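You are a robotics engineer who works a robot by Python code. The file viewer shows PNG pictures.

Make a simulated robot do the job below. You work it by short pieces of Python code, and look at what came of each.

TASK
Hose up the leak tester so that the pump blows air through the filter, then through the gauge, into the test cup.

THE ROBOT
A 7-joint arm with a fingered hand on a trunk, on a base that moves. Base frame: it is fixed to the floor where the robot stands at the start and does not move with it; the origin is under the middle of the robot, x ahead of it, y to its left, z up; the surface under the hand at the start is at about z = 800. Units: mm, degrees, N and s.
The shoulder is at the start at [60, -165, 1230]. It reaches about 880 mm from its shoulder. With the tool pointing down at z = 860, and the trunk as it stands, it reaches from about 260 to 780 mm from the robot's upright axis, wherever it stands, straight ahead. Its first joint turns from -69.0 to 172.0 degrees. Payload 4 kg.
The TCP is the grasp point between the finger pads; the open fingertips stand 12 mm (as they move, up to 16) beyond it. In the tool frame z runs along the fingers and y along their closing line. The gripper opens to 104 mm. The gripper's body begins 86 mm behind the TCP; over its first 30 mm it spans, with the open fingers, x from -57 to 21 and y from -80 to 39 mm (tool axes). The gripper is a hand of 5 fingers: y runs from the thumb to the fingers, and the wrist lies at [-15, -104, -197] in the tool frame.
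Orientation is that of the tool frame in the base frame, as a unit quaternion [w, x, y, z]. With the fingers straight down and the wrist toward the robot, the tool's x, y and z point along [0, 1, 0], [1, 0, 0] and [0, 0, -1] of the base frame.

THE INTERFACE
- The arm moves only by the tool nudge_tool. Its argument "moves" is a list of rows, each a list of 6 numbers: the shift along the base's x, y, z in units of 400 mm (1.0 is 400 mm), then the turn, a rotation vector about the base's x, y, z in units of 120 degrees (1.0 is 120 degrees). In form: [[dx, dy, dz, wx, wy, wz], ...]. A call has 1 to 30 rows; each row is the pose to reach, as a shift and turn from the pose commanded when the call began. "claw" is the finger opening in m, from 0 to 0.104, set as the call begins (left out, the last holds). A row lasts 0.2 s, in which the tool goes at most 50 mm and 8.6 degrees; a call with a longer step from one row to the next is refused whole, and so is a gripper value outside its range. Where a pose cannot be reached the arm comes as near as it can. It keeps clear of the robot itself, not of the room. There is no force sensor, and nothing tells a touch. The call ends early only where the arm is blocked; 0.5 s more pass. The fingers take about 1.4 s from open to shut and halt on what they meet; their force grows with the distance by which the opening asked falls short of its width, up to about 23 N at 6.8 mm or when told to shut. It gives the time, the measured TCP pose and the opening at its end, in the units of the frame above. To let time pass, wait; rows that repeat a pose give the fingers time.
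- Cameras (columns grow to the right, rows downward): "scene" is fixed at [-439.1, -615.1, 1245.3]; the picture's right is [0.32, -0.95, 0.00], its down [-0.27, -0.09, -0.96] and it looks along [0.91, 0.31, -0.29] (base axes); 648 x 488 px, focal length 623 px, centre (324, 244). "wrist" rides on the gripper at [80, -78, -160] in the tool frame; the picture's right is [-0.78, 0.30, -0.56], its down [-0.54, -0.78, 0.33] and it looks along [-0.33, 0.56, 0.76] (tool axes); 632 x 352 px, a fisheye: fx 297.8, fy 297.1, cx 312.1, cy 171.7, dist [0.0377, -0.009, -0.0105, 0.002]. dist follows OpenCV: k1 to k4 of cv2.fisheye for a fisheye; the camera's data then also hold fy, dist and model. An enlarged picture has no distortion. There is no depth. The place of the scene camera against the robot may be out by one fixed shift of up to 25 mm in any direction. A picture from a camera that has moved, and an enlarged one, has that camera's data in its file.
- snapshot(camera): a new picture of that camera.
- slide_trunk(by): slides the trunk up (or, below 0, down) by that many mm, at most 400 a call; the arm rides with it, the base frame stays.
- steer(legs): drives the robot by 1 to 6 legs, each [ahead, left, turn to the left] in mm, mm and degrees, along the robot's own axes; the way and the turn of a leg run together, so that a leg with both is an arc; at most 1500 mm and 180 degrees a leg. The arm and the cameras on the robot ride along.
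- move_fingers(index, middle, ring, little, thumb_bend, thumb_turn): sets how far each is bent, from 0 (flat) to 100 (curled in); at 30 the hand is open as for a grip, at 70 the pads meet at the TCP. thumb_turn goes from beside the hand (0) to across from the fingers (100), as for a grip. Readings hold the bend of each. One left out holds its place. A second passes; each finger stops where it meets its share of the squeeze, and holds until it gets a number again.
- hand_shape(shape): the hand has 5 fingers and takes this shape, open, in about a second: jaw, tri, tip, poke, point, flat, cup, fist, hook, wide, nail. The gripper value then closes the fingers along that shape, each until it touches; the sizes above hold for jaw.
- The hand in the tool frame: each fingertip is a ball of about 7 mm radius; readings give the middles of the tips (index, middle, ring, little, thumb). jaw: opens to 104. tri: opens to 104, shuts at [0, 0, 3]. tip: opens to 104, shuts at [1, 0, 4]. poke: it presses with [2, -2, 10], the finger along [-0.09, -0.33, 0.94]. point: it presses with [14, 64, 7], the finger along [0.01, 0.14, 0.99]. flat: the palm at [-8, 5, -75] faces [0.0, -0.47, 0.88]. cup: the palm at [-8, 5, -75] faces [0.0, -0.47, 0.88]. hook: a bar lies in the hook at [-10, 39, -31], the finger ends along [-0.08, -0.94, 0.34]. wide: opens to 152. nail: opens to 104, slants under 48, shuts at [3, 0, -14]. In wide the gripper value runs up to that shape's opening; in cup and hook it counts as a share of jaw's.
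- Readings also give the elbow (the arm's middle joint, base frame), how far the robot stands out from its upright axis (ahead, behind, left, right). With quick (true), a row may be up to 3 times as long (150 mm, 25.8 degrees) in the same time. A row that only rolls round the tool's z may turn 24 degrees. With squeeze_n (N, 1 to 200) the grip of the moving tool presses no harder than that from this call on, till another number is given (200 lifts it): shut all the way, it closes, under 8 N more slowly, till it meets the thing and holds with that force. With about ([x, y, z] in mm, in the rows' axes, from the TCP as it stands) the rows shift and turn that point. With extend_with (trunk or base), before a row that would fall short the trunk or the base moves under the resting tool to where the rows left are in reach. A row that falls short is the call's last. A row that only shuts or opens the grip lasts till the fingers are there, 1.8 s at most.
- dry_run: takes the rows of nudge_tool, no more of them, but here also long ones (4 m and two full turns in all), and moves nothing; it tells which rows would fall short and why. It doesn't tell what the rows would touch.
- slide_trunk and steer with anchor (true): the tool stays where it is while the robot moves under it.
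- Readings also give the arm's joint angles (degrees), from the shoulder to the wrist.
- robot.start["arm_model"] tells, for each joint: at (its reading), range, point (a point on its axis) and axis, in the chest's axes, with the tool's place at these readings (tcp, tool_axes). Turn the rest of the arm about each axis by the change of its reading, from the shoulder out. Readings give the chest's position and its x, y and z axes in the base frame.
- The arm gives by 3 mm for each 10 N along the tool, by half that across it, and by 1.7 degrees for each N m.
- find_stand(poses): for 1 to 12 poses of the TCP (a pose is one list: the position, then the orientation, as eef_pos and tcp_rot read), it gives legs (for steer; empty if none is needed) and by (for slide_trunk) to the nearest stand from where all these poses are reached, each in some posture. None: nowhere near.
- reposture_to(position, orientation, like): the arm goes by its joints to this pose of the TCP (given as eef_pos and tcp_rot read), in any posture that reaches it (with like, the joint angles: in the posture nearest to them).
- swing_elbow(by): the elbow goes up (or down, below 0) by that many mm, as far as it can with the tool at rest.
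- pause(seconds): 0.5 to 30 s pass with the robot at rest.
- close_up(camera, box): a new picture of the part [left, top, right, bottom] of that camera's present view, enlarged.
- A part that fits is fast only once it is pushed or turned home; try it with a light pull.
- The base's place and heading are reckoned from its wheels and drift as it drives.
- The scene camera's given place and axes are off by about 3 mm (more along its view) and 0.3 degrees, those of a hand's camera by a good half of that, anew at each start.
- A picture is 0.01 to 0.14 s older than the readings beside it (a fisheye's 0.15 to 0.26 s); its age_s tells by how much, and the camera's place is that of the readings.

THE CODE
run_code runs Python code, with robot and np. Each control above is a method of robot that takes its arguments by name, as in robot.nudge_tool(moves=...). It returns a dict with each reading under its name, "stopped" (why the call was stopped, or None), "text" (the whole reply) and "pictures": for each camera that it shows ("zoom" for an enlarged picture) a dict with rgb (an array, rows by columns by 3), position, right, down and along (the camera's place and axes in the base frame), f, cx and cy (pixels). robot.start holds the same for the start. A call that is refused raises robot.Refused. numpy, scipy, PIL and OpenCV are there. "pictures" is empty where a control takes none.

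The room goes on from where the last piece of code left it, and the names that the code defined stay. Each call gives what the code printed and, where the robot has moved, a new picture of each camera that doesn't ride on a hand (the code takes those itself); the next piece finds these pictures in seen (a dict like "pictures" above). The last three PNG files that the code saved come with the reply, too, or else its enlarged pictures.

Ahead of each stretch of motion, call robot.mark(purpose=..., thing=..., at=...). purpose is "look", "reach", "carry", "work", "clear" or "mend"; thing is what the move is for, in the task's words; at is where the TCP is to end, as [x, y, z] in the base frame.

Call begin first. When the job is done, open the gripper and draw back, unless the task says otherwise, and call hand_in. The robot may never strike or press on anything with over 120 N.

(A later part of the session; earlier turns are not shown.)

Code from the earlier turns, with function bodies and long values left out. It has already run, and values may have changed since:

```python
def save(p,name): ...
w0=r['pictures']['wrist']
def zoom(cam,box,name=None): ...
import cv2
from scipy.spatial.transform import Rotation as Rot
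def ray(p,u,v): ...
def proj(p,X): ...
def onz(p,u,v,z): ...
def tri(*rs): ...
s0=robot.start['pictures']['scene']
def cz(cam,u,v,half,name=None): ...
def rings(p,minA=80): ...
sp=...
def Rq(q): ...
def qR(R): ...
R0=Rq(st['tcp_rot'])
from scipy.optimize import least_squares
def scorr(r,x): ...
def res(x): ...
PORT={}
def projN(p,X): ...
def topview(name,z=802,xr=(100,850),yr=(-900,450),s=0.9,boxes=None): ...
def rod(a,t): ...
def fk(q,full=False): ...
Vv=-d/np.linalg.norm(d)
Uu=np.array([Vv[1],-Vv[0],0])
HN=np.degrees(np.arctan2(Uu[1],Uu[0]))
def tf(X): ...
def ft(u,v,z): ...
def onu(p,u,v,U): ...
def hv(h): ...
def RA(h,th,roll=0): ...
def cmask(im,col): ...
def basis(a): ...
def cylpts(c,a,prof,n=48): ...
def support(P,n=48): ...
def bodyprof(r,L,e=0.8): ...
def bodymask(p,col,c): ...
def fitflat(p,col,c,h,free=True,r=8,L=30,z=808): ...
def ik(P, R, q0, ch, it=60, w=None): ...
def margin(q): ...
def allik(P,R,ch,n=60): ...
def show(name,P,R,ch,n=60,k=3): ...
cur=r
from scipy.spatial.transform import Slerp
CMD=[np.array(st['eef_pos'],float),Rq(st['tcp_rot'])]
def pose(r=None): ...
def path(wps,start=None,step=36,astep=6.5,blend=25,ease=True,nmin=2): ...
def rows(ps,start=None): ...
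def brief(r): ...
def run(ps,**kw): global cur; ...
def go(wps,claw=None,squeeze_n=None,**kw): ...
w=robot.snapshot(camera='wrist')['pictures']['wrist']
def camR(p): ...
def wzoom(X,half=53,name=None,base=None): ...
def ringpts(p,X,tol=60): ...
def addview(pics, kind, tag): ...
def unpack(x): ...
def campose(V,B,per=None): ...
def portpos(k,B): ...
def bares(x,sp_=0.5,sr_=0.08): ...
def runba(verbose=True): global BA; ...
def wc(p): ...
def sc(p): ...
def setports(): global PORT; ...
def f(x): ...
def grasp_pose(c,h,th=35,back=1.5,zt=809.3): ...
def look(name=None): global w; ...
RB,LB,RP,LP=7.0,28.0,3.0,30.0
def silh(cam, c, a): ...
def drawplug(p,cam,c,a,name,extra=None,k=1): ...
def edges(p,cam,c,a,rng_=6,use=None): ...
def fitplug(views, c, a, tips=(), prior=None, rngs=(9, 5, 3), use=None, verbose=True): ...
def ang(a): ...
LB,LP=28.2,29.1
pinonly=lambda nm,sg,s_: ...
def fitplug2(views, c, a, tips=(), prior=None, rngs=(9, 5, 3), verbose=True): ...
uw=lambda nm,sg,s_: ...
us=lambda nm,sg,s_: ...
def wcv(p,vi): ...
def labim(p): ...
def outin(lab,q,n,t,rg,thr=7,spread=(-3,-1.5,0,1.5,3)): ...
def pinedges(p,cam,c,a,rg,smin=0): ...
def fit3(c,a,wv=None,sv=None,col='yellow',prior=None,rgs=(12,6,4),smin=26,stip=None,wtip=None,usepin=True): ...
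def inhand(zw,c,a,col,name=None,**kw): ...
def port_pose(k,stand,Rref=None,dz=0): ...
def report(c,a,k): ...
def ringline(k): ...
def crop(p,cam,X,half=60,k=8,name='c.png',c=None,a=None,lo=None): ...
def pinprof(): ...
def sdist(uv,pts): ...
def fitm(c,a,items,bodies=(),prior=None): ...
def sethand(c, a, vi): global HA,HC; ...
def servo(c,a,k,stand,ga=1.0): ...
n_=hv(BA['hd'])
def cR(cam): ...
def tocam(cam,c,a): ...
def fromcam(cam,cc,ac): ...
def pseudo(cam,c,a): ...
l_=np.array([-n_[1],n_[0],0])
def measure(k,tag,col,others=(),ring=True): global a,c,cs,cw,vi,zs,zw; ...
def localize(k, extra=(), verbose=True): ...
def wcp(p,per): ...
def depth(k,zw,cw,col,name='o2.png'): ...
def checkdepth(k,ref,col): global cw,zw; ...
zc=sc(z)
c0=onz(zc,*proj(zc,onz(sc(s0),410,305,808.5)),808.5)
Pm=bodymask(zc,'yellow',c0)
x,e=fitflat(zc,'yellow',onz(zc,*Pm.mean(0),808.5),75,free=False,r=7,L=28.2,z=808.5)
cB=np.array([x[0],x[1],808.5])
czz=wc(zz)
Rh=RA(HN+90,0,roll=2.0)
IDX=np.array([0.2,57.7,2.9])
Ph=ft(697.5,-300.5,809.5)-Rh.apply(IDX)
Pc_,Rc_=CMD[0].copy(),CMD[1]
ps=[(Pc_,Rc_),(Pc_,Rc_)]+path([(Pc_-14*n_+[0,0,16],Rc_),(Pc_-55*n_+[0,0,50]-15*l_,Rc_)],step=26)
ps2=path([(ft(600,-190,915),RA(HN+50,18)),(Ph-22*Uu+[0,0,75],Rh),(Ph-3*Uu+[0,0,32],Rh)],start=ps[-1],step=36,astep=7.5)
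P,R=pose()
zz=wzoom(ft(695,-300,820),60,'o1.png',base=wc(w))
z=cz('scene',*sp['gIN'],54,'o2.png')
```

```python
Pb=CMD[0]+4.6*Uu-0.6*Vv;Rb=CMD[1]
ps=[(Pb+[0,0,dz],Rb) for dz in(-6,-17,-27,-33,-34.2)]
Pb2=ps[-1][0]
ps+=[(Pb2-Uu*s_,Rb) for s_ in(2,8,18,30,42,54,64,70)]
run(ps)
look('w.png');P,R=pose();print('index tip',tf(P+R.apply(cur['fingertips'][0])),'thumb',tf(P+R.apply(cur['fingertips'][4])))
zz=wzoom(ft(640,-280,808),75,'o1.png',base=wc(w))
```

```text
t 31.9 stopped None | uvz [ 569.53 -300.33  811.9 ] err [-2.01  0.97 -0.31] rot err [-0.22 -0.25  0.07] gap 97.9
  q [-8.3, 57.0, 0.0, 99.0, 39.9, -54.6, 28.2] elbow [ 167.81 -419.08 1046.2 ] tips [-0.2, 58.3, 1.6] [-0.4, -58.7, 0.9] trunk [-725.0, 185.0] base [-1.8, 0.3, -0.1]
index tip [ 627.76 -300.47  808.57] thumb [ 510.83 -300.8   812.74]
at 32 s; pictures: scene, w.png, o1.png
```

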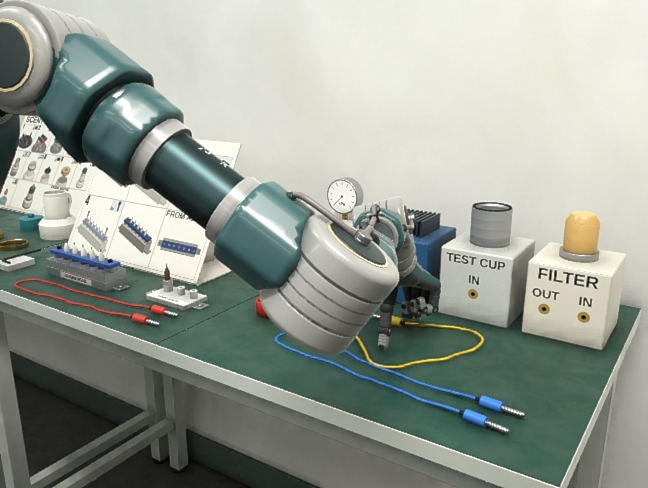

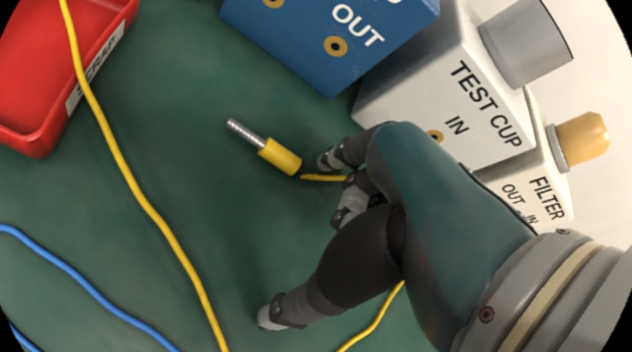

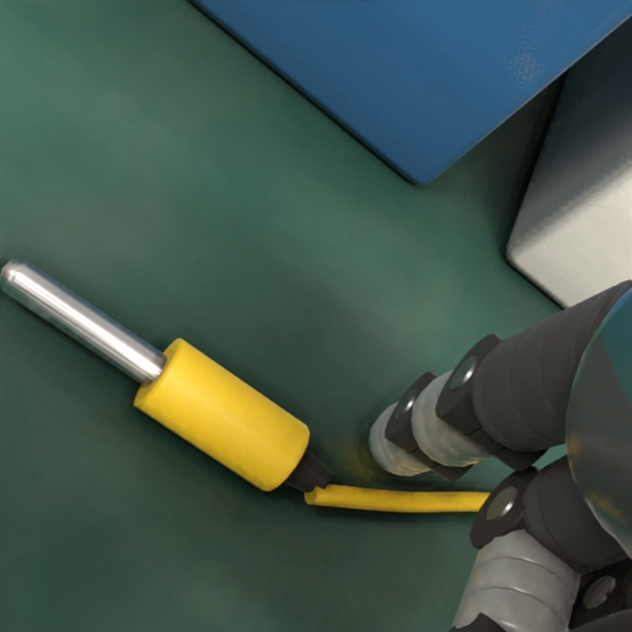

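```python
def plug_on_table(c0,h0,col,refs=(),half=60,name='o1.png',zc_=808.4):
    per=localize(list(refs)) if refs else np.zeros(6)
    p=wzoom(c0+12*hv(h0),half,base=wc(w));cam=wcp(p,per)
    Pm=bodymask(p,col,c0) if False else None
    m=cmask(p['rgb'],col);m=cv2.morphologyEx(m,cv2.MORPH_OPEN,np.ones((3,3),np.uint8))
    r_px=7*cam['f']/((c0-cam['position'])@cam['along']);k=int(r_px*0.9)|1
    mo=cv2.morphologyEx(m,cv2.MORPH_OPEN,cv2.getStructuringElement(cv2.MORPH_ELLIPSE,(k,k)))
    n,lab,stt,cen=cv2.connectedComponentsWithStats(mo);uv=proj(cam,c0)
    i=min(range(1,n),key=lambda i:np.hypot(*(cen[i]-uv)))
    reg=cv2.dilate((lab==i).astype(np.uint8),np.ones((k//2|1,k//2|1),np.uint8))&m
    ys,xs=np.nonzero(reg);S=support(np.stack([xs,ys],1).astype(float))+0.3
    c1=onz(cam,*cen[i],zc_)
    f=lambda x:support(projN(cam,cylpts(np.array([x[0],x[1],zc_]),hv(x[2]),bodyprof(RB,LB))))-S
    s=min([least_squares(f,[c1[0],c1[1],h0+d],loss='soft_l1',diff_step=1e-5) for d in(-25,0,25)],key=lambda s:s.cost)
    s=least_squares(f,s.x,loss='cauchy',f_scale=1.5,diff_step=1e-5)
    c1=np.array([s.x[0],s.x[1],zc_]);h=s.x[2];print('plug',c1,'uv',tf(c1),'heading',h,'table',h-HN,'res',np.median(np.abs(s.fun)))
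    if name: drawplug(p,cam,c1,hv(h),name,k=1.3)
    return c1,h,per
c0=onz(wc(zz),222,415,808.4)
cB,hB,per=plug_on_table(c0,HN+90,'yellow',['pOUT'])
Pg,Rg=grasp_pose(cB,hB,back=3.5)
robot.mark(purpose='reach',thing='yellow hose, second plug',at=[float(x) for x in Pg])
Pa=CMD[0]+[0,0,28]
run(path([(Pa,CMD[1]),(Pg+[0,0,38],Rg)],step=24,astep=7),claw=0.028)
look('w.png')
cB,hB,per=plug_on_table(cB,hB,'yellow',['pOUT','pVAC'],name='o2.png')
```

```text
rings ['pOUT'] per [ 1.94  1.15  0.01  0.05 -0.1   0.14]
plug [ 521.28 -419.19  808.4 ] uv [ 612.87 -268.05  808.4 ] heading 75.51794726735133 table 90.69964437234668 res 1.2670742035614921
t 33.9 stopped None | uvz [ 611.3  -271.38  849.3 ] err [-2.13  2.11 -0.79] rot err [-0.07 -0.05 -0.19] gap 24.0
  q [-1.3, 51.7, 7.9, 81.3, 84.5, -50.7, 2.7] elbow [ 186.04 -401.9  1019.5 ] tips [0.2, 19.5, 3.5] [-0.2, -19.5, 3.4] trunk [-725.0, 185.0] base [-1.8, 0.3, -0.1]
rings ['pOUT', 'pVAC'] per [-0.81 -0.26  0.16 -0.5   0.17  0.59]
Traceback (most recent call last):
  File "code40", line 27, in <module>
    cB,hB,per=plug_on_table(cB,hB,'yellow',['pOUT','pVAC'],name='o2.png')
              ~~~~~~~~~~~~~^^^^^^^^^^^^^^^^^^^^^^^^^^^^^^^^^^^^^^^^^^^^^^
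  File "code40", line 10, in plug_on_table
    i=min(range(1,n),key=lambda i:np.hypot(*(cen[i]-uv)))
ValueError: min() iterable argument is empty
at 34 s; pictures: scene, o1.png, w.png
```

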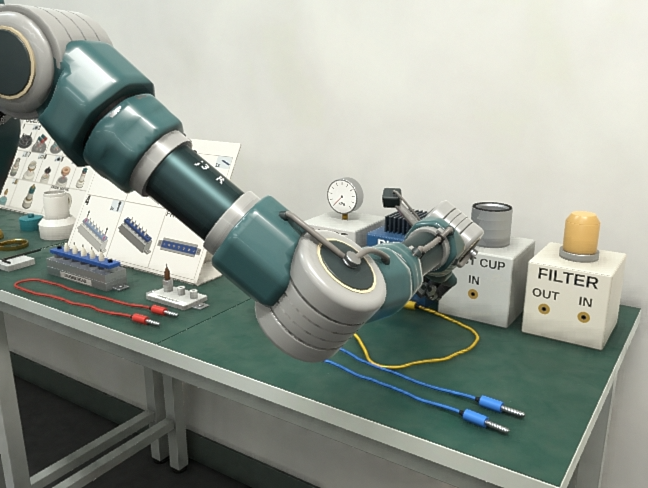

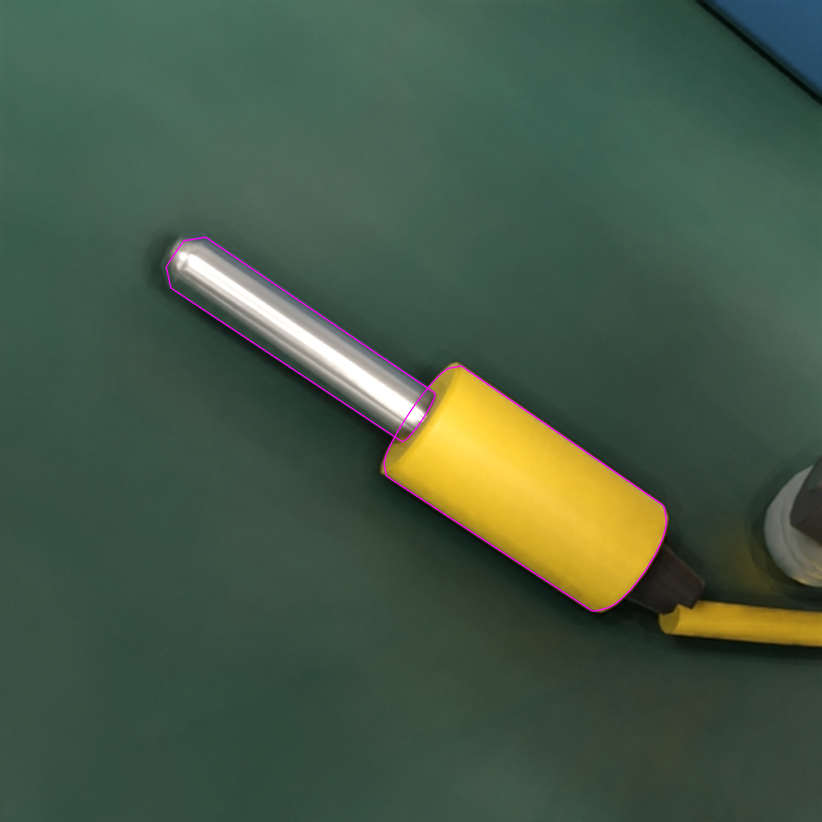

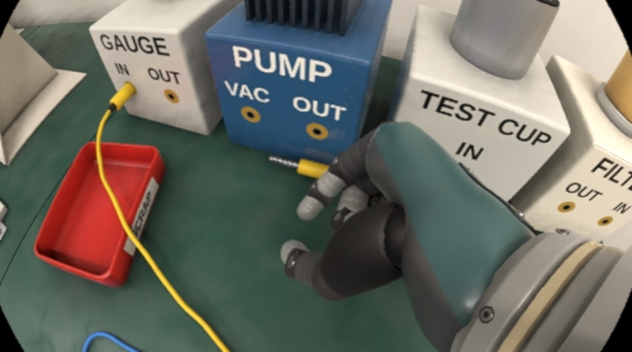

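```python
look('w.png');per=localize(['pOUT','pVAC','gOUT']);per=localize(['pVAC','gOUT']);per=localize(['pOUT'])
c0=onz(wc(w),315,169,808.4);print(tf(c0))
cB,hB,per=plug_on_table(c0,HN+85,'yellow',['gOUT','pVAC'],name='o2.png')
zz=wzoom(PORT['pOUT'],53,'o1.png',base=wc(w))
```

```text
rings ['pOUT', 'pVAC', 'gOUT'] per [-0.26  0.13  0.02 -0.73  0.22  0.7 ]
rings ['pVAC', 'gOUT'] per [-0.09  0.18 -0.6  -0.59  0.21  0.62]
rings ['pOUT'] per [-0.47 -0.14 -0.58 -0.01  0.07 -0.01]
[ 689.98 -256.45  808.4 ]
rings ['gOUT', 'pVAC'] per [-0.09  0.18 -0.61 -0.59  0.21  0.62]
plug [ 596.11 -427.58  808.4 ] uv [ 687.28 -256.55  808.4 ] heading 74.6566328575985 table 89.83832996259385 res 1.1872793359027014
at 34 s; pictures: w.png, o2.png, o1.png
```

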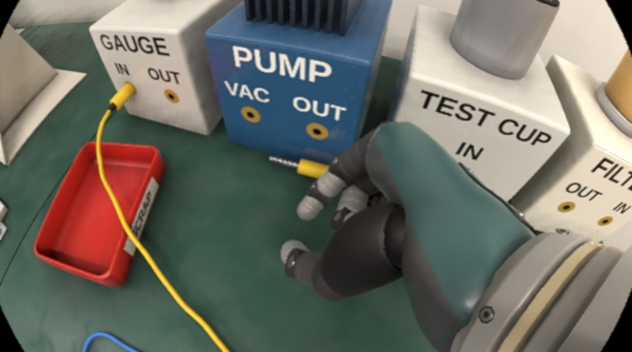

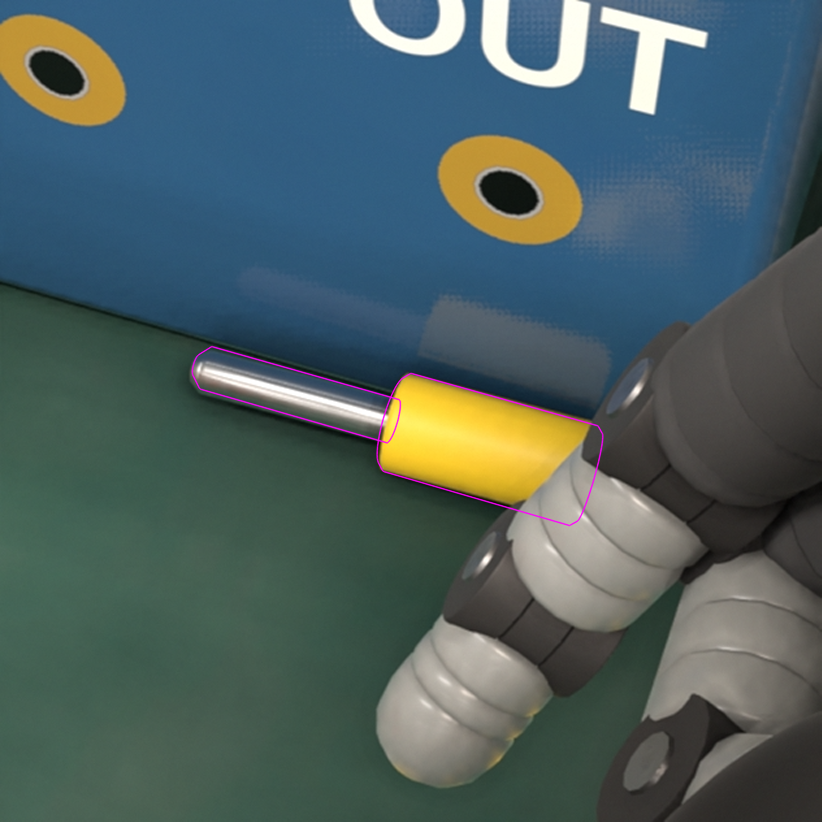

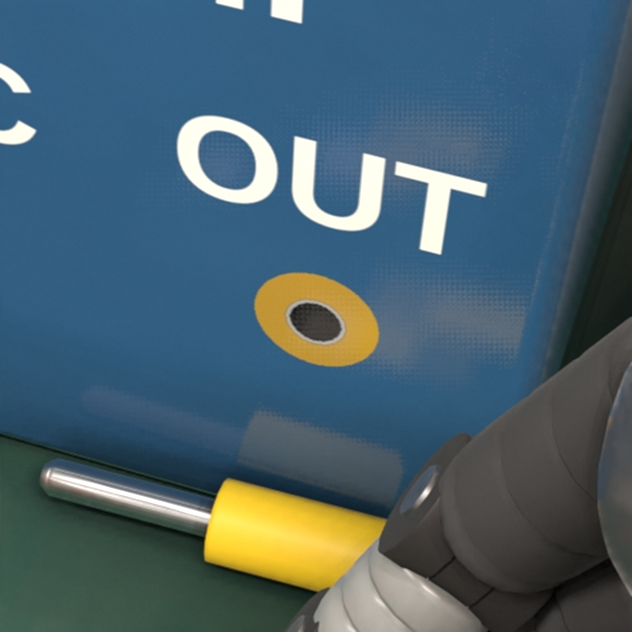

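```python
for k in ('gOUT','pVAC','pOUT','fOUT','fIN'):
    p=wzoom(PORT[k],base=wc(w));Pp=ringpts(p,PORT[k],tol=80)
    if Pp is None: print(k,None);continue
    cam=wc(p);X=np.array([onu(cam,u_-0.5,v_-0.5,tf(PORT[k])[0]) for u_,v_ in Pp]);print(k,len(Pp),tf(X.mean(0)-PORT[k]),np.linalg.norm(X-X.mean(0),axis=1).mean(),np.linalg.norm(X-X.mean(0),axis=1).std())
P,R=pose();print(R.inv().apply(np.array(w['position'])-P), R.inv().apply(w['along']),R.inv().apply(w['right']))
print(R0.inv().apply(w0['along']),R0.inv().apply(w0['right']))
wzoom(PORT['gIN']-15*n_,53,'o1.png',base=wc(w));
```

```text
gOUT 36 [ 0.   -2.93  5.88] 8.796673749128194 0.10198856436625957
pVAC 36 [ 0.   -0.89  3.35] 8.863503151233173 0.09602212840512842
pOUT 36 [-0.    0.14  1.61] 8.946404007175387 0.1102410867294744
fOUT 36 [-0.    1.49 -5.28] 8.901522089115918 0.12811507406466244
fIN 36 [-0.    1.09 -7.07] 8.97152560957462 0.16044176773015859
[  80.72  -77.24 -160.86] [-0.33  0.55  0.76] [-0.78  0.3  -0.55]
[-0.34  0.56  0.76] [-0.78  0.29 -0.56]
at 34 s; pictures: o1.png
```

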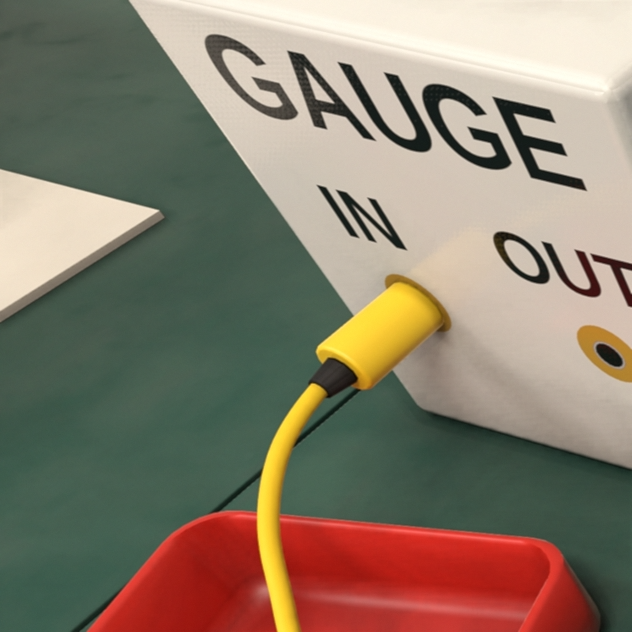

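```python
IDX=np.array([-0.2,58.3,1.6]);Rh=RA(HN+90,0,roll=2.0)
ERR=ft(-2.1,1.1,0.2)
def idxpose(u,v,z): return ft(u,v,z)-Rh.apply(IDX)-ERR,Rh
robot.mark(purpose='mend',thing='yellow hose, slide its loose plug to the gap beside the pump',at=[float(x) for x in idxpose(686,-276,818.7)[0]])
ps=path([idxpose(680,-227,840),idxpose(686,-228,819)],step=22,astep=7)
ps+=[idxpose(686,v_,818.7) for v_ in(-231,-238,-247,-256,-265,-272,-275.5,-276)]
run(ps,claw=0.104)
look('w.png');P,R=pose();print('index tip',tf(P+R.apply(cur['fingertips'][0])))
zz=wzoom(ft(688,-285,812),56,'o1.png',base=wc(w))
```

```text
t 37.5 stopped None | uvz [ 627.67 -275.96  821.6 ] err [-2.22  0.94 -0.53] rot err [ 0.03 -0.21 -0.03] gap 100.1
  q [9.9, 54.7, -12.4, 90.3, 40.0, -57.7, 27.1] elbow [ 226.55 -393.09 1033.2 ] tips [0.2, 59.8, 2.2] [0.0, -59.7, 1.3] trunk [-725.0, 185.0] base [-1.8, 0.3, -0.1]
index tip [ 687.37 -275.78  817.51]
at 37 s; pictures: scene, w.png, o1.png
```

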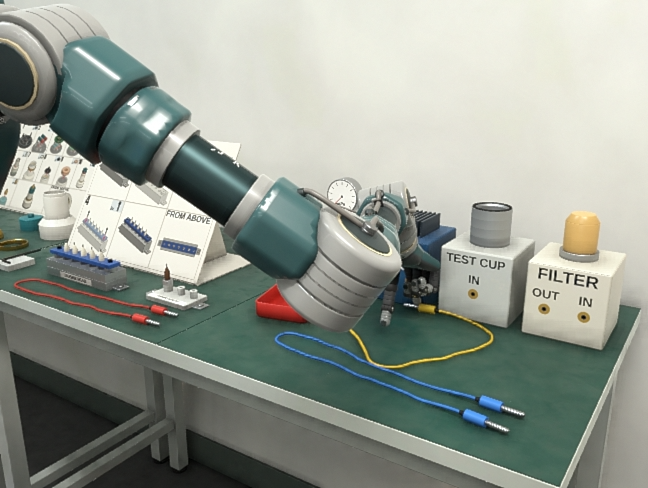

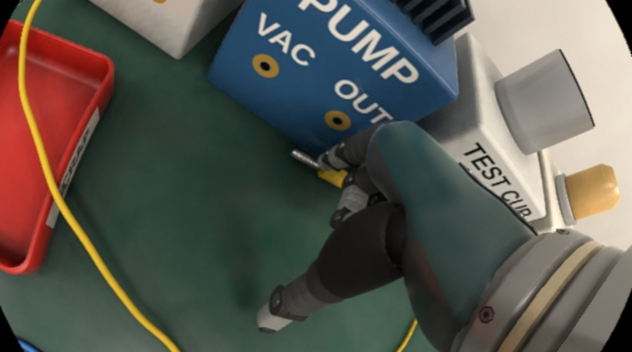

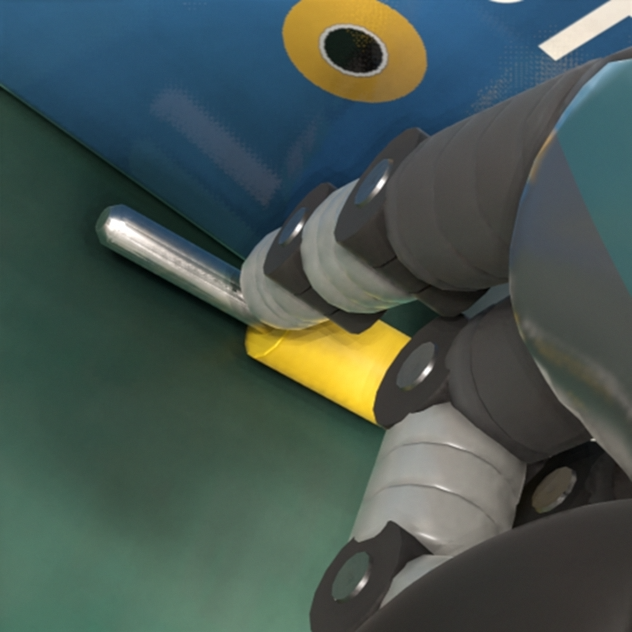

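```python
per=localize(['pOUT','pVAC']);cam=wcp(zz,per)
t=onz(cam,99,219,808.4);b=onz(cam,246,300,808.4);print(tf(t),tf(b))
z=cz('scene',428,304,54);zc=sc(z)
x,e=fitflat(zc,'yellow',onz(sc(s0),426,309,808.4),75,free=False,r=7,L=28.2,z=808.4);cB=np.array([x[0],x[1],808.4]);print(tf(cB),x[2]-HN,e)
drawplug(z,zc,cB,hv(x[2]),'o2.png',k=1.5)
```

```text
rings ['pOUT', 'pVAC'] per [ 0.47  1.26 -0.28  0.1  -0.04  0.03]
[ 683.1  -248.63  808.4 ] [ 686.24 -273.65  808.4 ]
[ 690.09 -293.67  808.4 ] 94.7435385360041 2.0163384433653153
at 37 s; pictures: o2.png
```

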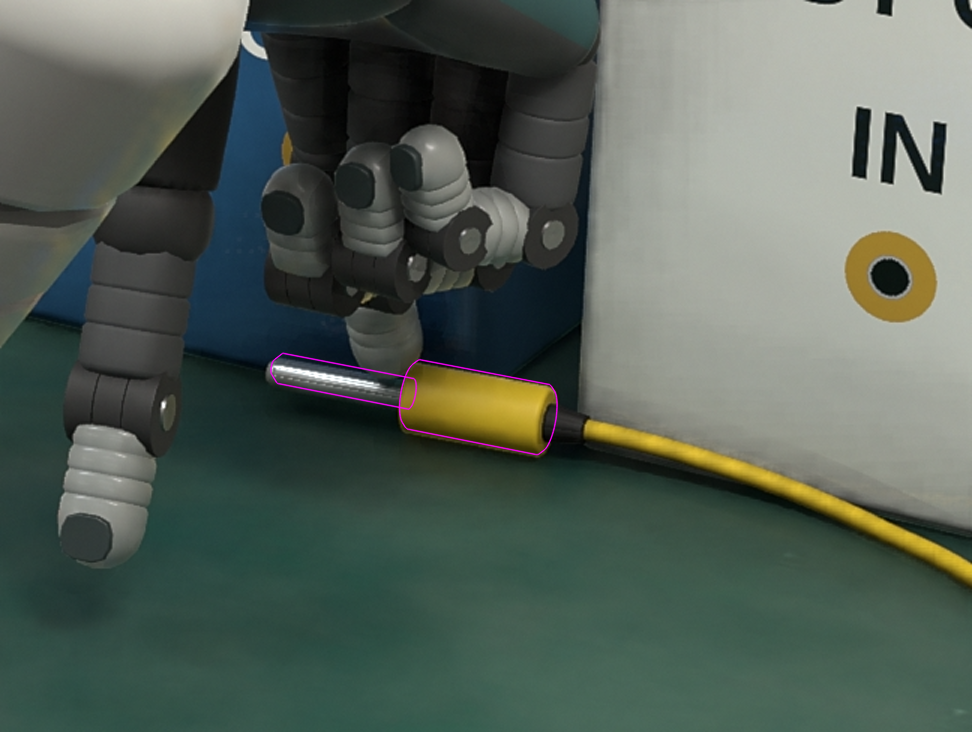

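```python
IDX=np.array([0.2,59.8,2.2]);ERR=ft(-2.1,1.0,-0.2)
robot.mark(purpose='mend',thing='yellow hose, draw its loose plug away from the pump',at=[float(x) for x in idxpose(668,-299,812.5)[0]])
ps=[idxpose(*p) for p in [(686,-277,823),(686,-285,825.5),(686.5,-295,825.5),(688,-299.3,825.5),(696,-299.3,825),(703,-299.3,823),(705,-299.3,818),(705,-299.3,813),(704,-299.3,812),(699,-299.3,812),(690,-299.3,812),(680,-299,812),(672,-298.5,812),(668.5,-298.3,812),(668,-298.2,812)]]
run(ps)
look('w.png');P,R=pose();print('index tip',tf(P+R.apply(cur['fingertips'][0])))
z=cz('scene',424,310,54);zc=sc(z)
x,e=fitflat(zc,'yellow',ft(654,-293,808.4),78,free=False,r=7,L=28.2,z=808.4);cB=np.array([x[0],x[1],808.4]);print(tf(cB),x[2]-HN,e)
drawplug(z,zc,cB,hv(x[2]),'o2.png',k=1.5)
zz=wzoom(ft(655,-285,812),56,'o1.png',base=wc(w))
```

```text
t 40.9 stopped None | uvz [ 608.5  -298.46  815.6 ] err [-1.92  0.94 -0.89] rot err [ 0.03 -0.21 -0.03] gap 94.0
  q [3.2, 57.8, -8.9, 91.9, 42.3, -54.3, 27.0] elbow [ 204.25 -409.81 1048.3 ] tips [0.9, 56.6, 3.0] [0.0, -59.7, 1.3] trunk [-725.0, 185.0] base [-1.8, 0.3, -0.1]
index tip [ 664.98 -297.58  810.81]
[ 652.86 -294.27  808.4 ] 104.49158029756737 1.5884244186620649
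at 42 s; pictures: scene, w.png, o2.png, o1.png
```

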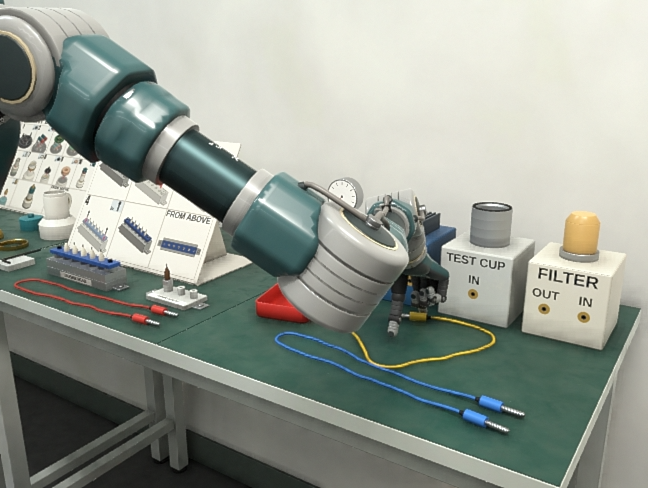

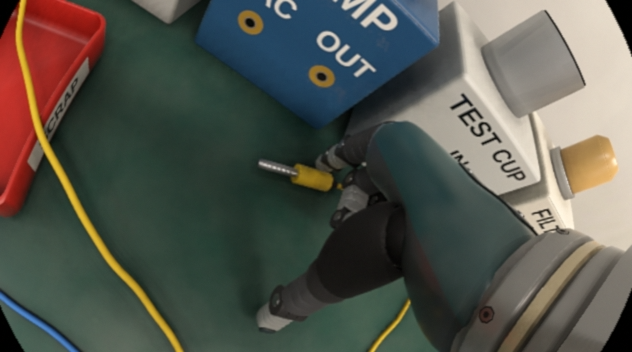

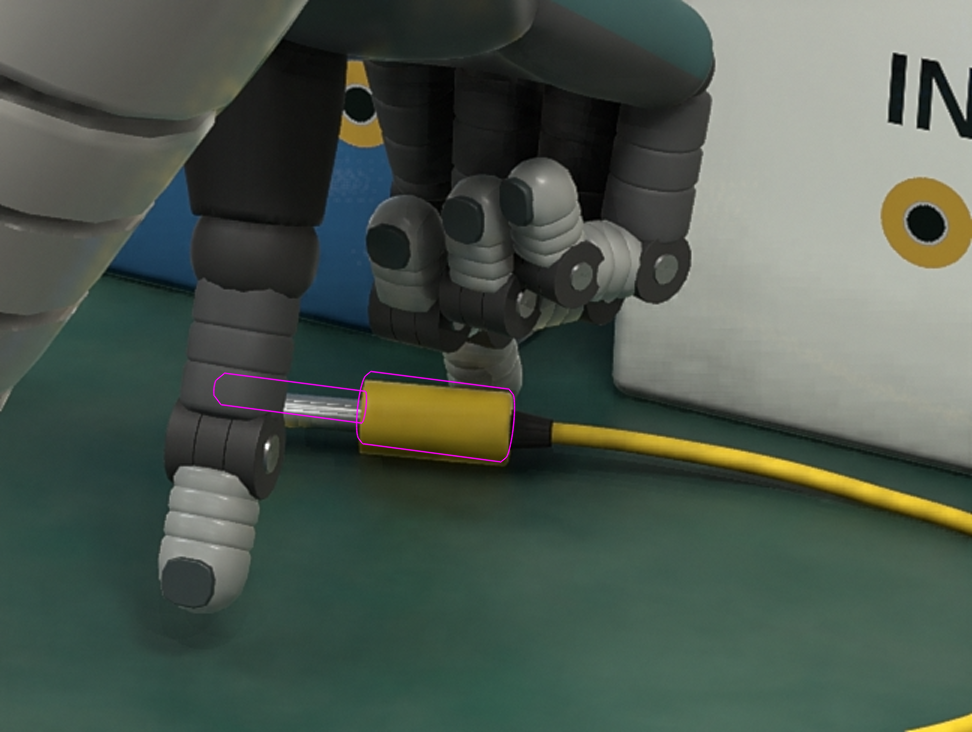

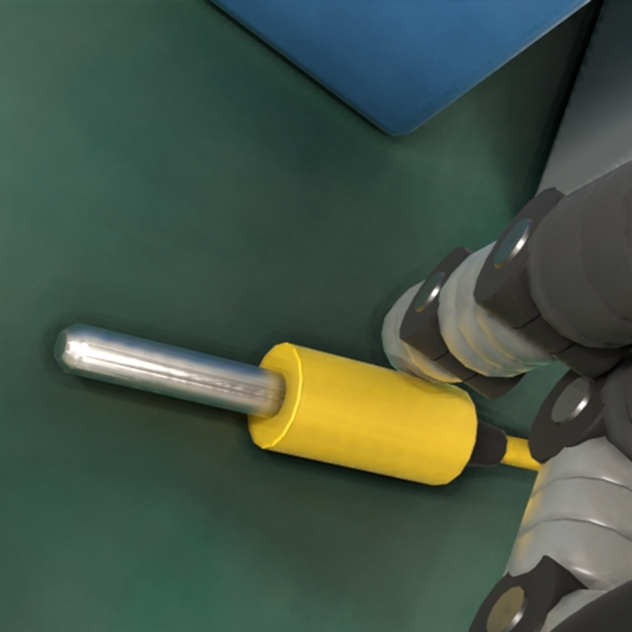

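```python
look('w.png');P,R=pose()
cB,hB,per=plug_on_table(ft(650,-294,808.4),HN+112,'yellow',['pOUT','pVAC'],name='o1.png')
I=P+R.apply(cur['fingertips'][0])+per[:3];aB=hv(hB);rB_=np.array([aB[1],-aB[0],0])
print('index rel plug along,right,up',(I-cB)@aB,(I-cB)@rB_,I[2]-cB[2])
z=cz('scene',424,310,54);zc=sc(z);drawplug(z,zc,cB,hv(hB),'o2.png',k=1.5)
```

```text
rings ['pOUT', 'pVAC'] per [-0.24  1.65  0.56  0.07 -0.04  0.09]
plug [ 549.48 -454.66  808.4 ] uv [ 649.37 -294.9   808.4 ] heading 97.8616210874915 table 113.04331819248685 res 2.071797407826324
index rel plug along,right,up -6.915474529864909 13.298367591375804 2.977007064270424
at 43 s; pictures: w.png, o1.png, o2.png
```

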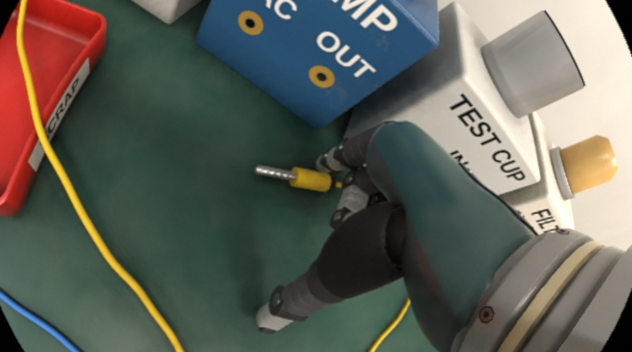

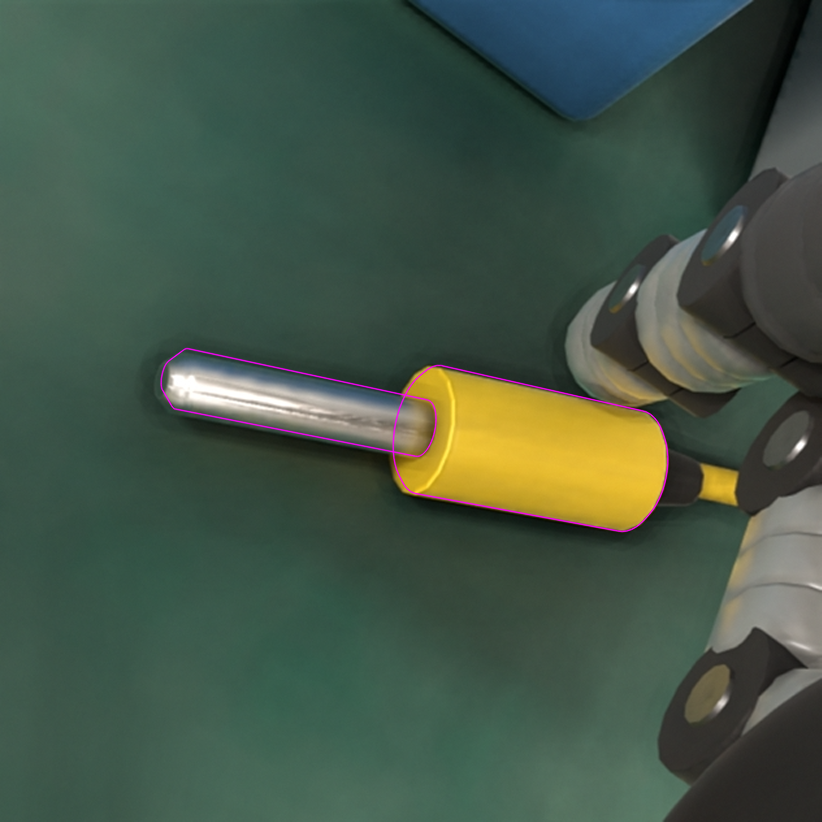

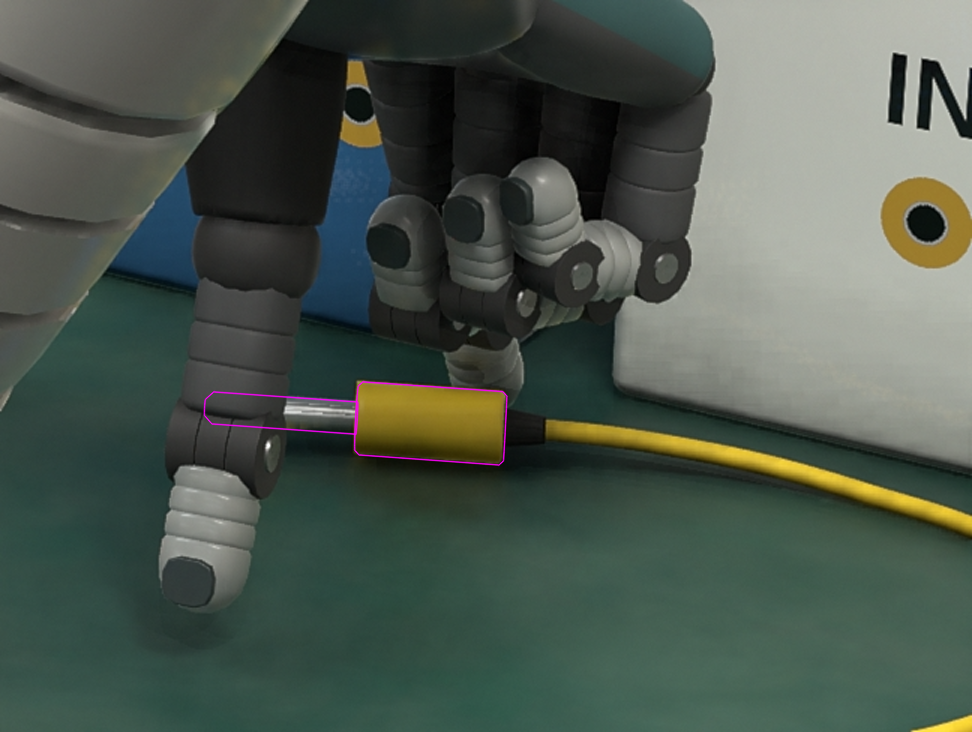

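```python
hG=HN+110
Pg,Rg=grasp_pose(ft(612,-296,808.4),hG,back=0,zt=810.2)
robot.mark(purpose='reach',thing='yellow hose, second plug',at=[float(x) for x in Pg])
Pg=Pg-ERR
P0_,R0_=CMD[0].copy(),CMD[1];sl=Slerp([0,1],Rot.concatenate([R0_,Rg]))
ps=[(P0_+(Pg-P0_)*t+[0,0,dz],sl([t])[0]) for t,dz in((0.06,1),(0.2,2),(0.38,2.5),(0.57,2.3),(0.75,1.6),(0.9,0.8),(0.98,0.2),(1,0))]
run(ps,claw=0.017)
look('w.png');P,R=pose()
cB,hB,per=plug_on_table(P+R.apply([1,0,6]),hG,'yellow',['pOUT','pVAC'],name='o1.png')
aB=hv(hB);rB_=np.array([aB[1],-aB[0],0])
for i in(0,4):
    I=P+R.apply(cur['fingertips'][i]);print('tip rel plug along,right,up',(I-cB)@aB,(I-cB)@rB_,I[2]-cB[2])
```

```text
t 44.9 stopped None | uvz [ 612.93 -297.99  814.  ] err [-2.31  0.68  0.81] rot err [-0.08 -0.08 -0.25] gap 46.7
  q [16.7, 50.9, -2.8, 54.4, 98.9, -67.2, -32.4] elbow [ 247.45 -373.12 1028.4 ] tips [0.6, 37.8, 4.2] [-0.5, -19.7, 2.2] trunk [-725.0, 185.0] base [-1.8, 0.3, -0.1]
rings ['pOUT', 'pVAC'] per [-0.55  1.32  0.55  0.18 -0.04  0.02]
plug [ 538.46 -448.58  808.4 ] uv [ 637.14 -291.91  808.4 ] heading 107.7222938984579 table 122.90399100345326 res 5.674589183054984
tip rel plug along,right,up 2.268336349092438 13.837882874886622 2.5497525064348565
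tip rel plug along,right,up 13.364938639836017 -42.61965127469218 3.483698623835835
at 45 s; pictures: scene, w.png, o1.png
```

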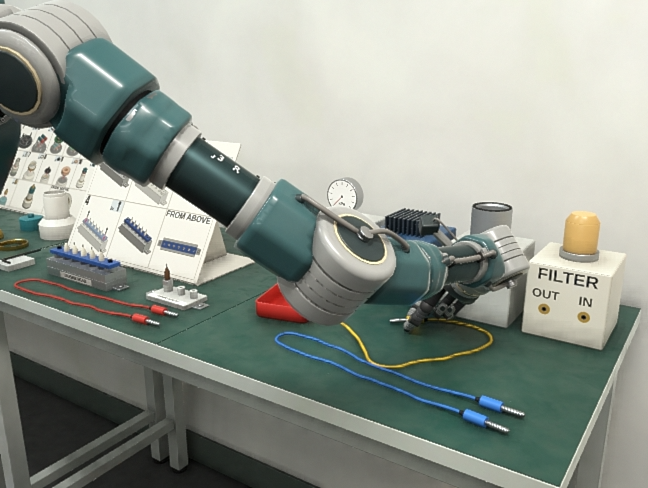

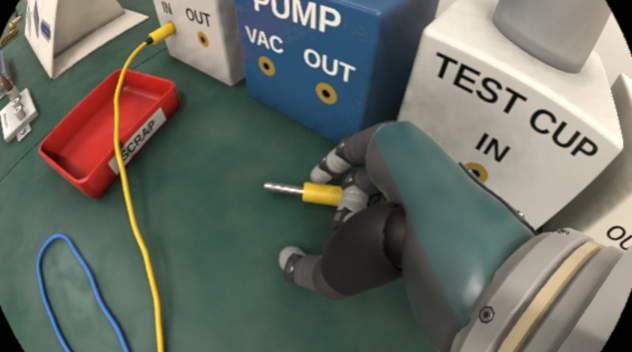

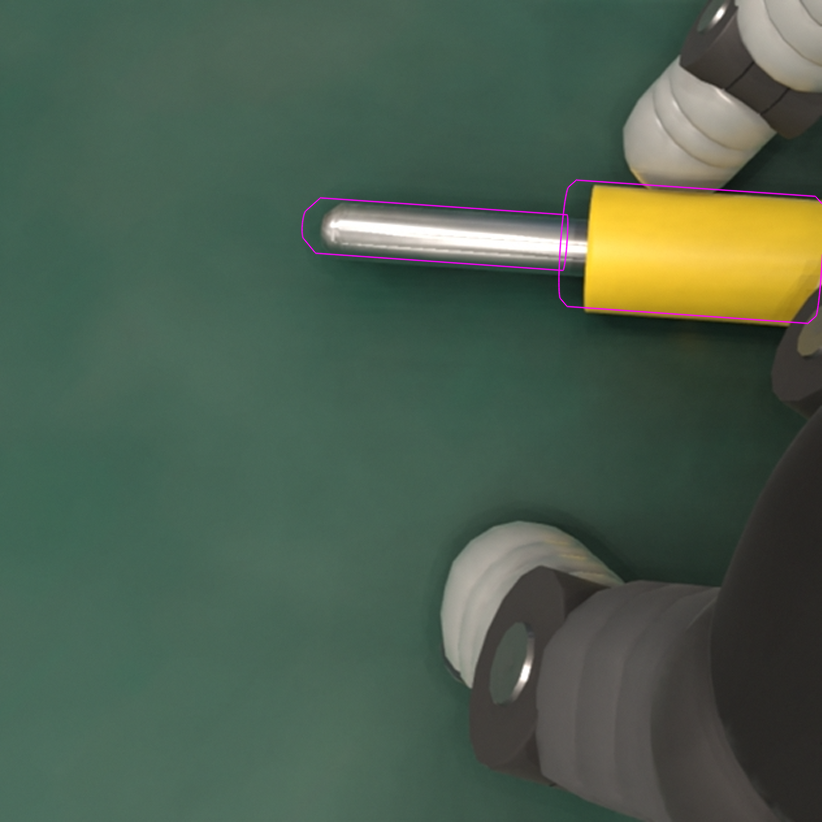

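```python
r=robot.snapshot(camera='wrist');print(r['text']);print(cur['bend'])
w=r['pictures']['wrist'];save(w,'w.png')
cB,hB,per=plug_on_table(ft(638,-295,808.4),HN+123,'yellow',['pOUT','pVAC'],name='o1.png')
```

```text
taken
[46.0, 93.0, 95.0, 96.0, 60.0, 100.0]
rings ['pOUT', 'pVAC'] per [-1.24 -0.03 -0.88  0.05  0.1  -0.  ]
plug [ 530.35 -452.36  808.4 ] uv [ 630.3  -297.69  808.4 ] heading 59.84304568633439 table 75.02474279132974 res 16.592829257574266
at 46 s; pictures: w.png, o1.png
```

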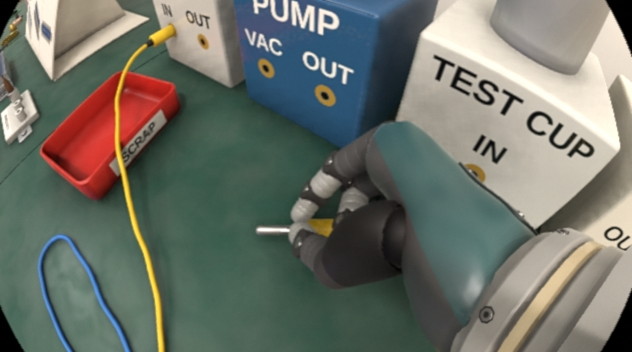

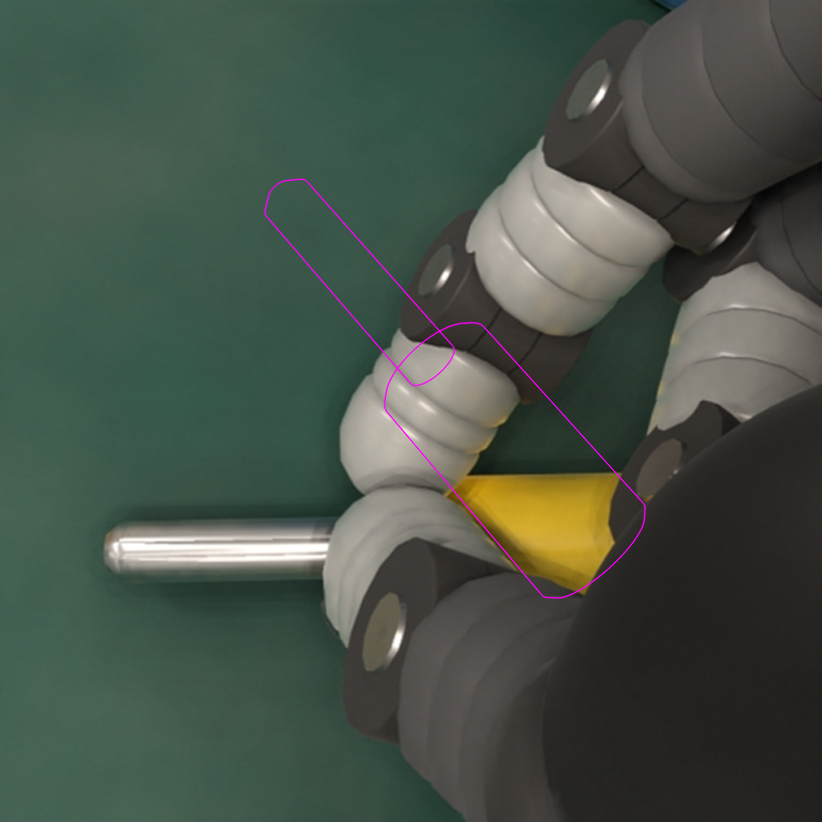

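```python
cur=robot.pause(seconds=0.5);brief(cur);print(cur['bend'],cur['fingertips'])
look('w.png');P,R=pose()
per=localize(['pOUT','pVAC'])
zz=wzoom(P+R.apply([1,0,6]),56,'o1.png',base=wc(w));cam=wcp(zz,per)
u,v=proj(sc(s0),P);zs=cz('scene',u,v,54,'o2.png')
```

```text
t 46.6 stopped None | uvz [ 614.74 -298.94  817.3 ] err [-0.49 -0.28  4.11] rot err [-0.1  -0.06 -0.33] gap 18.8
  q [17.0, 51.0, -2.8, 54.2, 99.0, -67.4, -32.4] elbow [ 250.49 -377.06 1029.6 ] tips [0.9, 14.4, 2.0] [1.4, -6.6, 0.9] trunk [-725.0, 185.0] base [-1.8, 0.3, -0.1]
[66.0, 100.0, 100.0, 100.0, 66.0, 100.0] [[0.9, 14.4, 2.0], [-8.5, -2.9, -57.8], [-24.9, -5.5, -63.9], [-36.9, -7.0, -70.5], [1.4, -6.6, 0.9]]
rings ['pOUT', 'pVAC'] per [ 0.17  1.48  0.68  0.01 -0.    0.14]
at 47 s; pictures: scene, w.png, o1.png, o2.png
```

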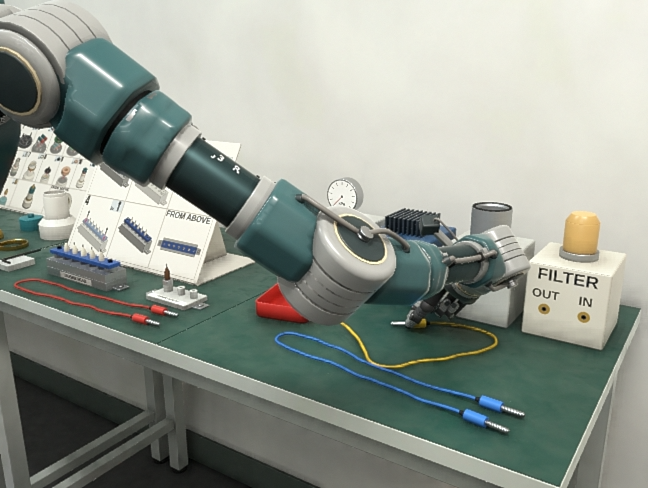

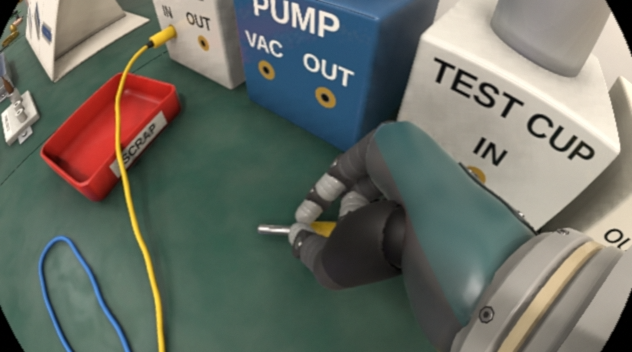

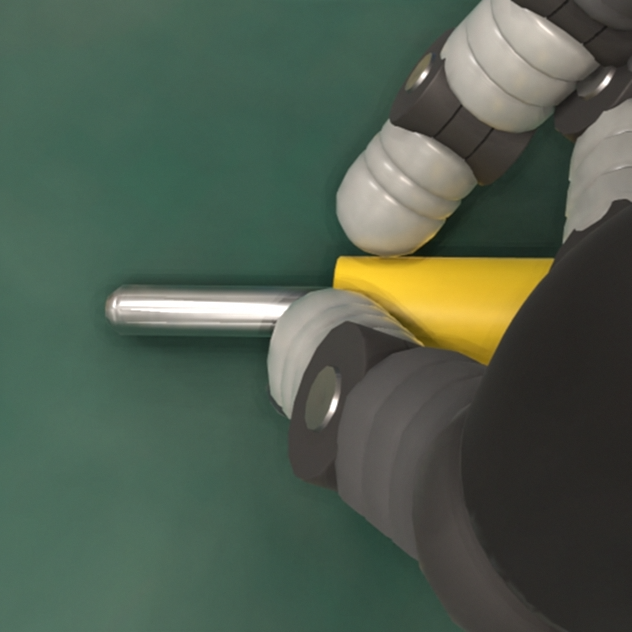

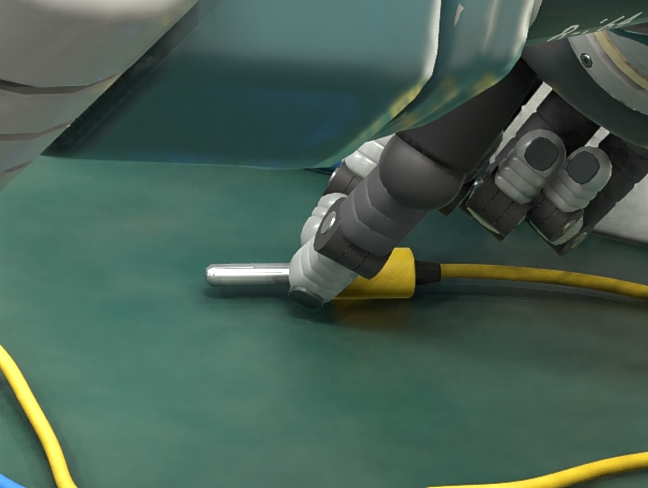

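```python
cs=sc(zs)
t=onz(cam,106,305,808.4);b=onz(cam,336,312,808.4);a0=(t-b)/np.linalg.norm(t-b)
itw=(cam,'pin',[(106,305),(140,285),(280,287),(140,333),(260,336)],0.8);itwb=(cam,'body',[(335,270),(345,257),(440,257),(545,258)],0.8)
its=(cs,'pin',[(205,274),(230,264),(280,264),(230,285),(280,285)],0.8);itsb=(cs,'body',[(400,248),(415,270),(400,298),(360,299)],0.8)
cB,aB=fitm(t-43*a0,a0,[itw,itwb,its,itsb]);print(tf(cB),ang(aB)-[HN,0]);hB=ang(aB)[0];rB_=np.array([aB[1],-aB[0],0])
for i in(0,4):
    I=P+R.apply(cur['fingertips'][i]);print('tip',tf(I),'rel plug along,right,up',(I-cB)@aB,(I-cB)@rB_,I[2]-cB[2])
```

```text
res [-2.9 -1.5 -1.2 -1.6 -0.5]
   res [ 5.6  0.3 -0.1  0.9]
   res [-2.3  0.3 -0.8 -1.9 -0.8]
   res [-1.   4.4  0.5  0.8]
[ 621.17 -305.57  808.43] [126.75   0.46]
tip [ 627.67 -292.32  816.19] rel plug along,right,up 6.788281931358917 13.128444469311491 7.762024464080355
tip [ 607.97 -299.6   817.36] rel plug along,right,up 12.757799366874783 -7.00957684665649 8.931661273854616
at 47 s; pictures: none, as the robot has not moved
```

```python
robot.mark(purpose='mend',thing='yellow hose, second plug: set the pinch on its body',at=[float(x) for x in cB])
hG=HN+122;a_=hv(hB)
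Pg,Rg=grasp_pose(cB-15*np.array([a_[1],-a_[0],0]),hG,back=4.0,zt=809.0);Pg=Pg-ft(-2.2,0.8,0.6)
P0_,R0_=CMD[0].copy(),CMD[1];sl=Slerp([0,1],Rot.concatenate([R0_,Rg]));print(tf(Pg-P0_))
ps=[(P0_+(Pg-P0_)*t,sl([t])[0]) for t in(0,0,0.15,0.4,0.68,0.9,1,1)]
run(ps,claw=0.028);print(cur['bend'])
look('w.png');P,R=pose()
cB,hB,per=plug_on_table(P+R.apply([3,5,6]),hG+4,'yellow',['pOUT','pVAC'],name='o1.png')
aB=hv(hB);rB_=np.array([aB[1],-aB[0],0])
for i in(0,4):
    I=P+R.apply(cur['fingertips'][i]);print('tip rel plug along,right,up',(I-cB)@aB,(I-cB)@rB_,I[2]-cB[2])
u,v=proj(sc(s0),P);zs=cz('scene',u+15,v-5,54,'o2.png')
```

```text
[ -0.3  -21.46  -2.  ]
t 49.2 stopped None | uvz [ 614.84 -319.54  812.5 ] err [-0.09  0.59  1.31] rot err [ 0.06 -0.34 -0.31] gap 28.6
  q [34.5, 48.7, -9.3, 31.1, 96.2, -81.8, -51.7] elbow [ 309.69 -353.54 1052.6 ] tips [0.2, 20.4, 4.3] [0.5, -20.5, 3.7] trunk [-725.0, 185.0] base [-1.8, 0.3, -0.1]
[58.0, 93.0, 95.0, 96.0, 59.0, 100.0]
rings ['pOUT', 'pVAC'] per [-0.65  0.37  0.87  0.12 -0.02  0.05]
plug [ 513.7  -461.27  808.4 ] uv [ 616.57 -310.64  808.4 ] heading 114.59155931516588 table 129.77325642016123 res 0.833325179067856
tip rel plug along,right,up -5.997880982960475 13.565202852129712 0.8127622779571766
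tip rel plug along,right,up -0.34617560721499147 -26.945823254483514 1.2310805002149436
at 49 s; pictures: scene, w.png, o1.png, o2.png
```

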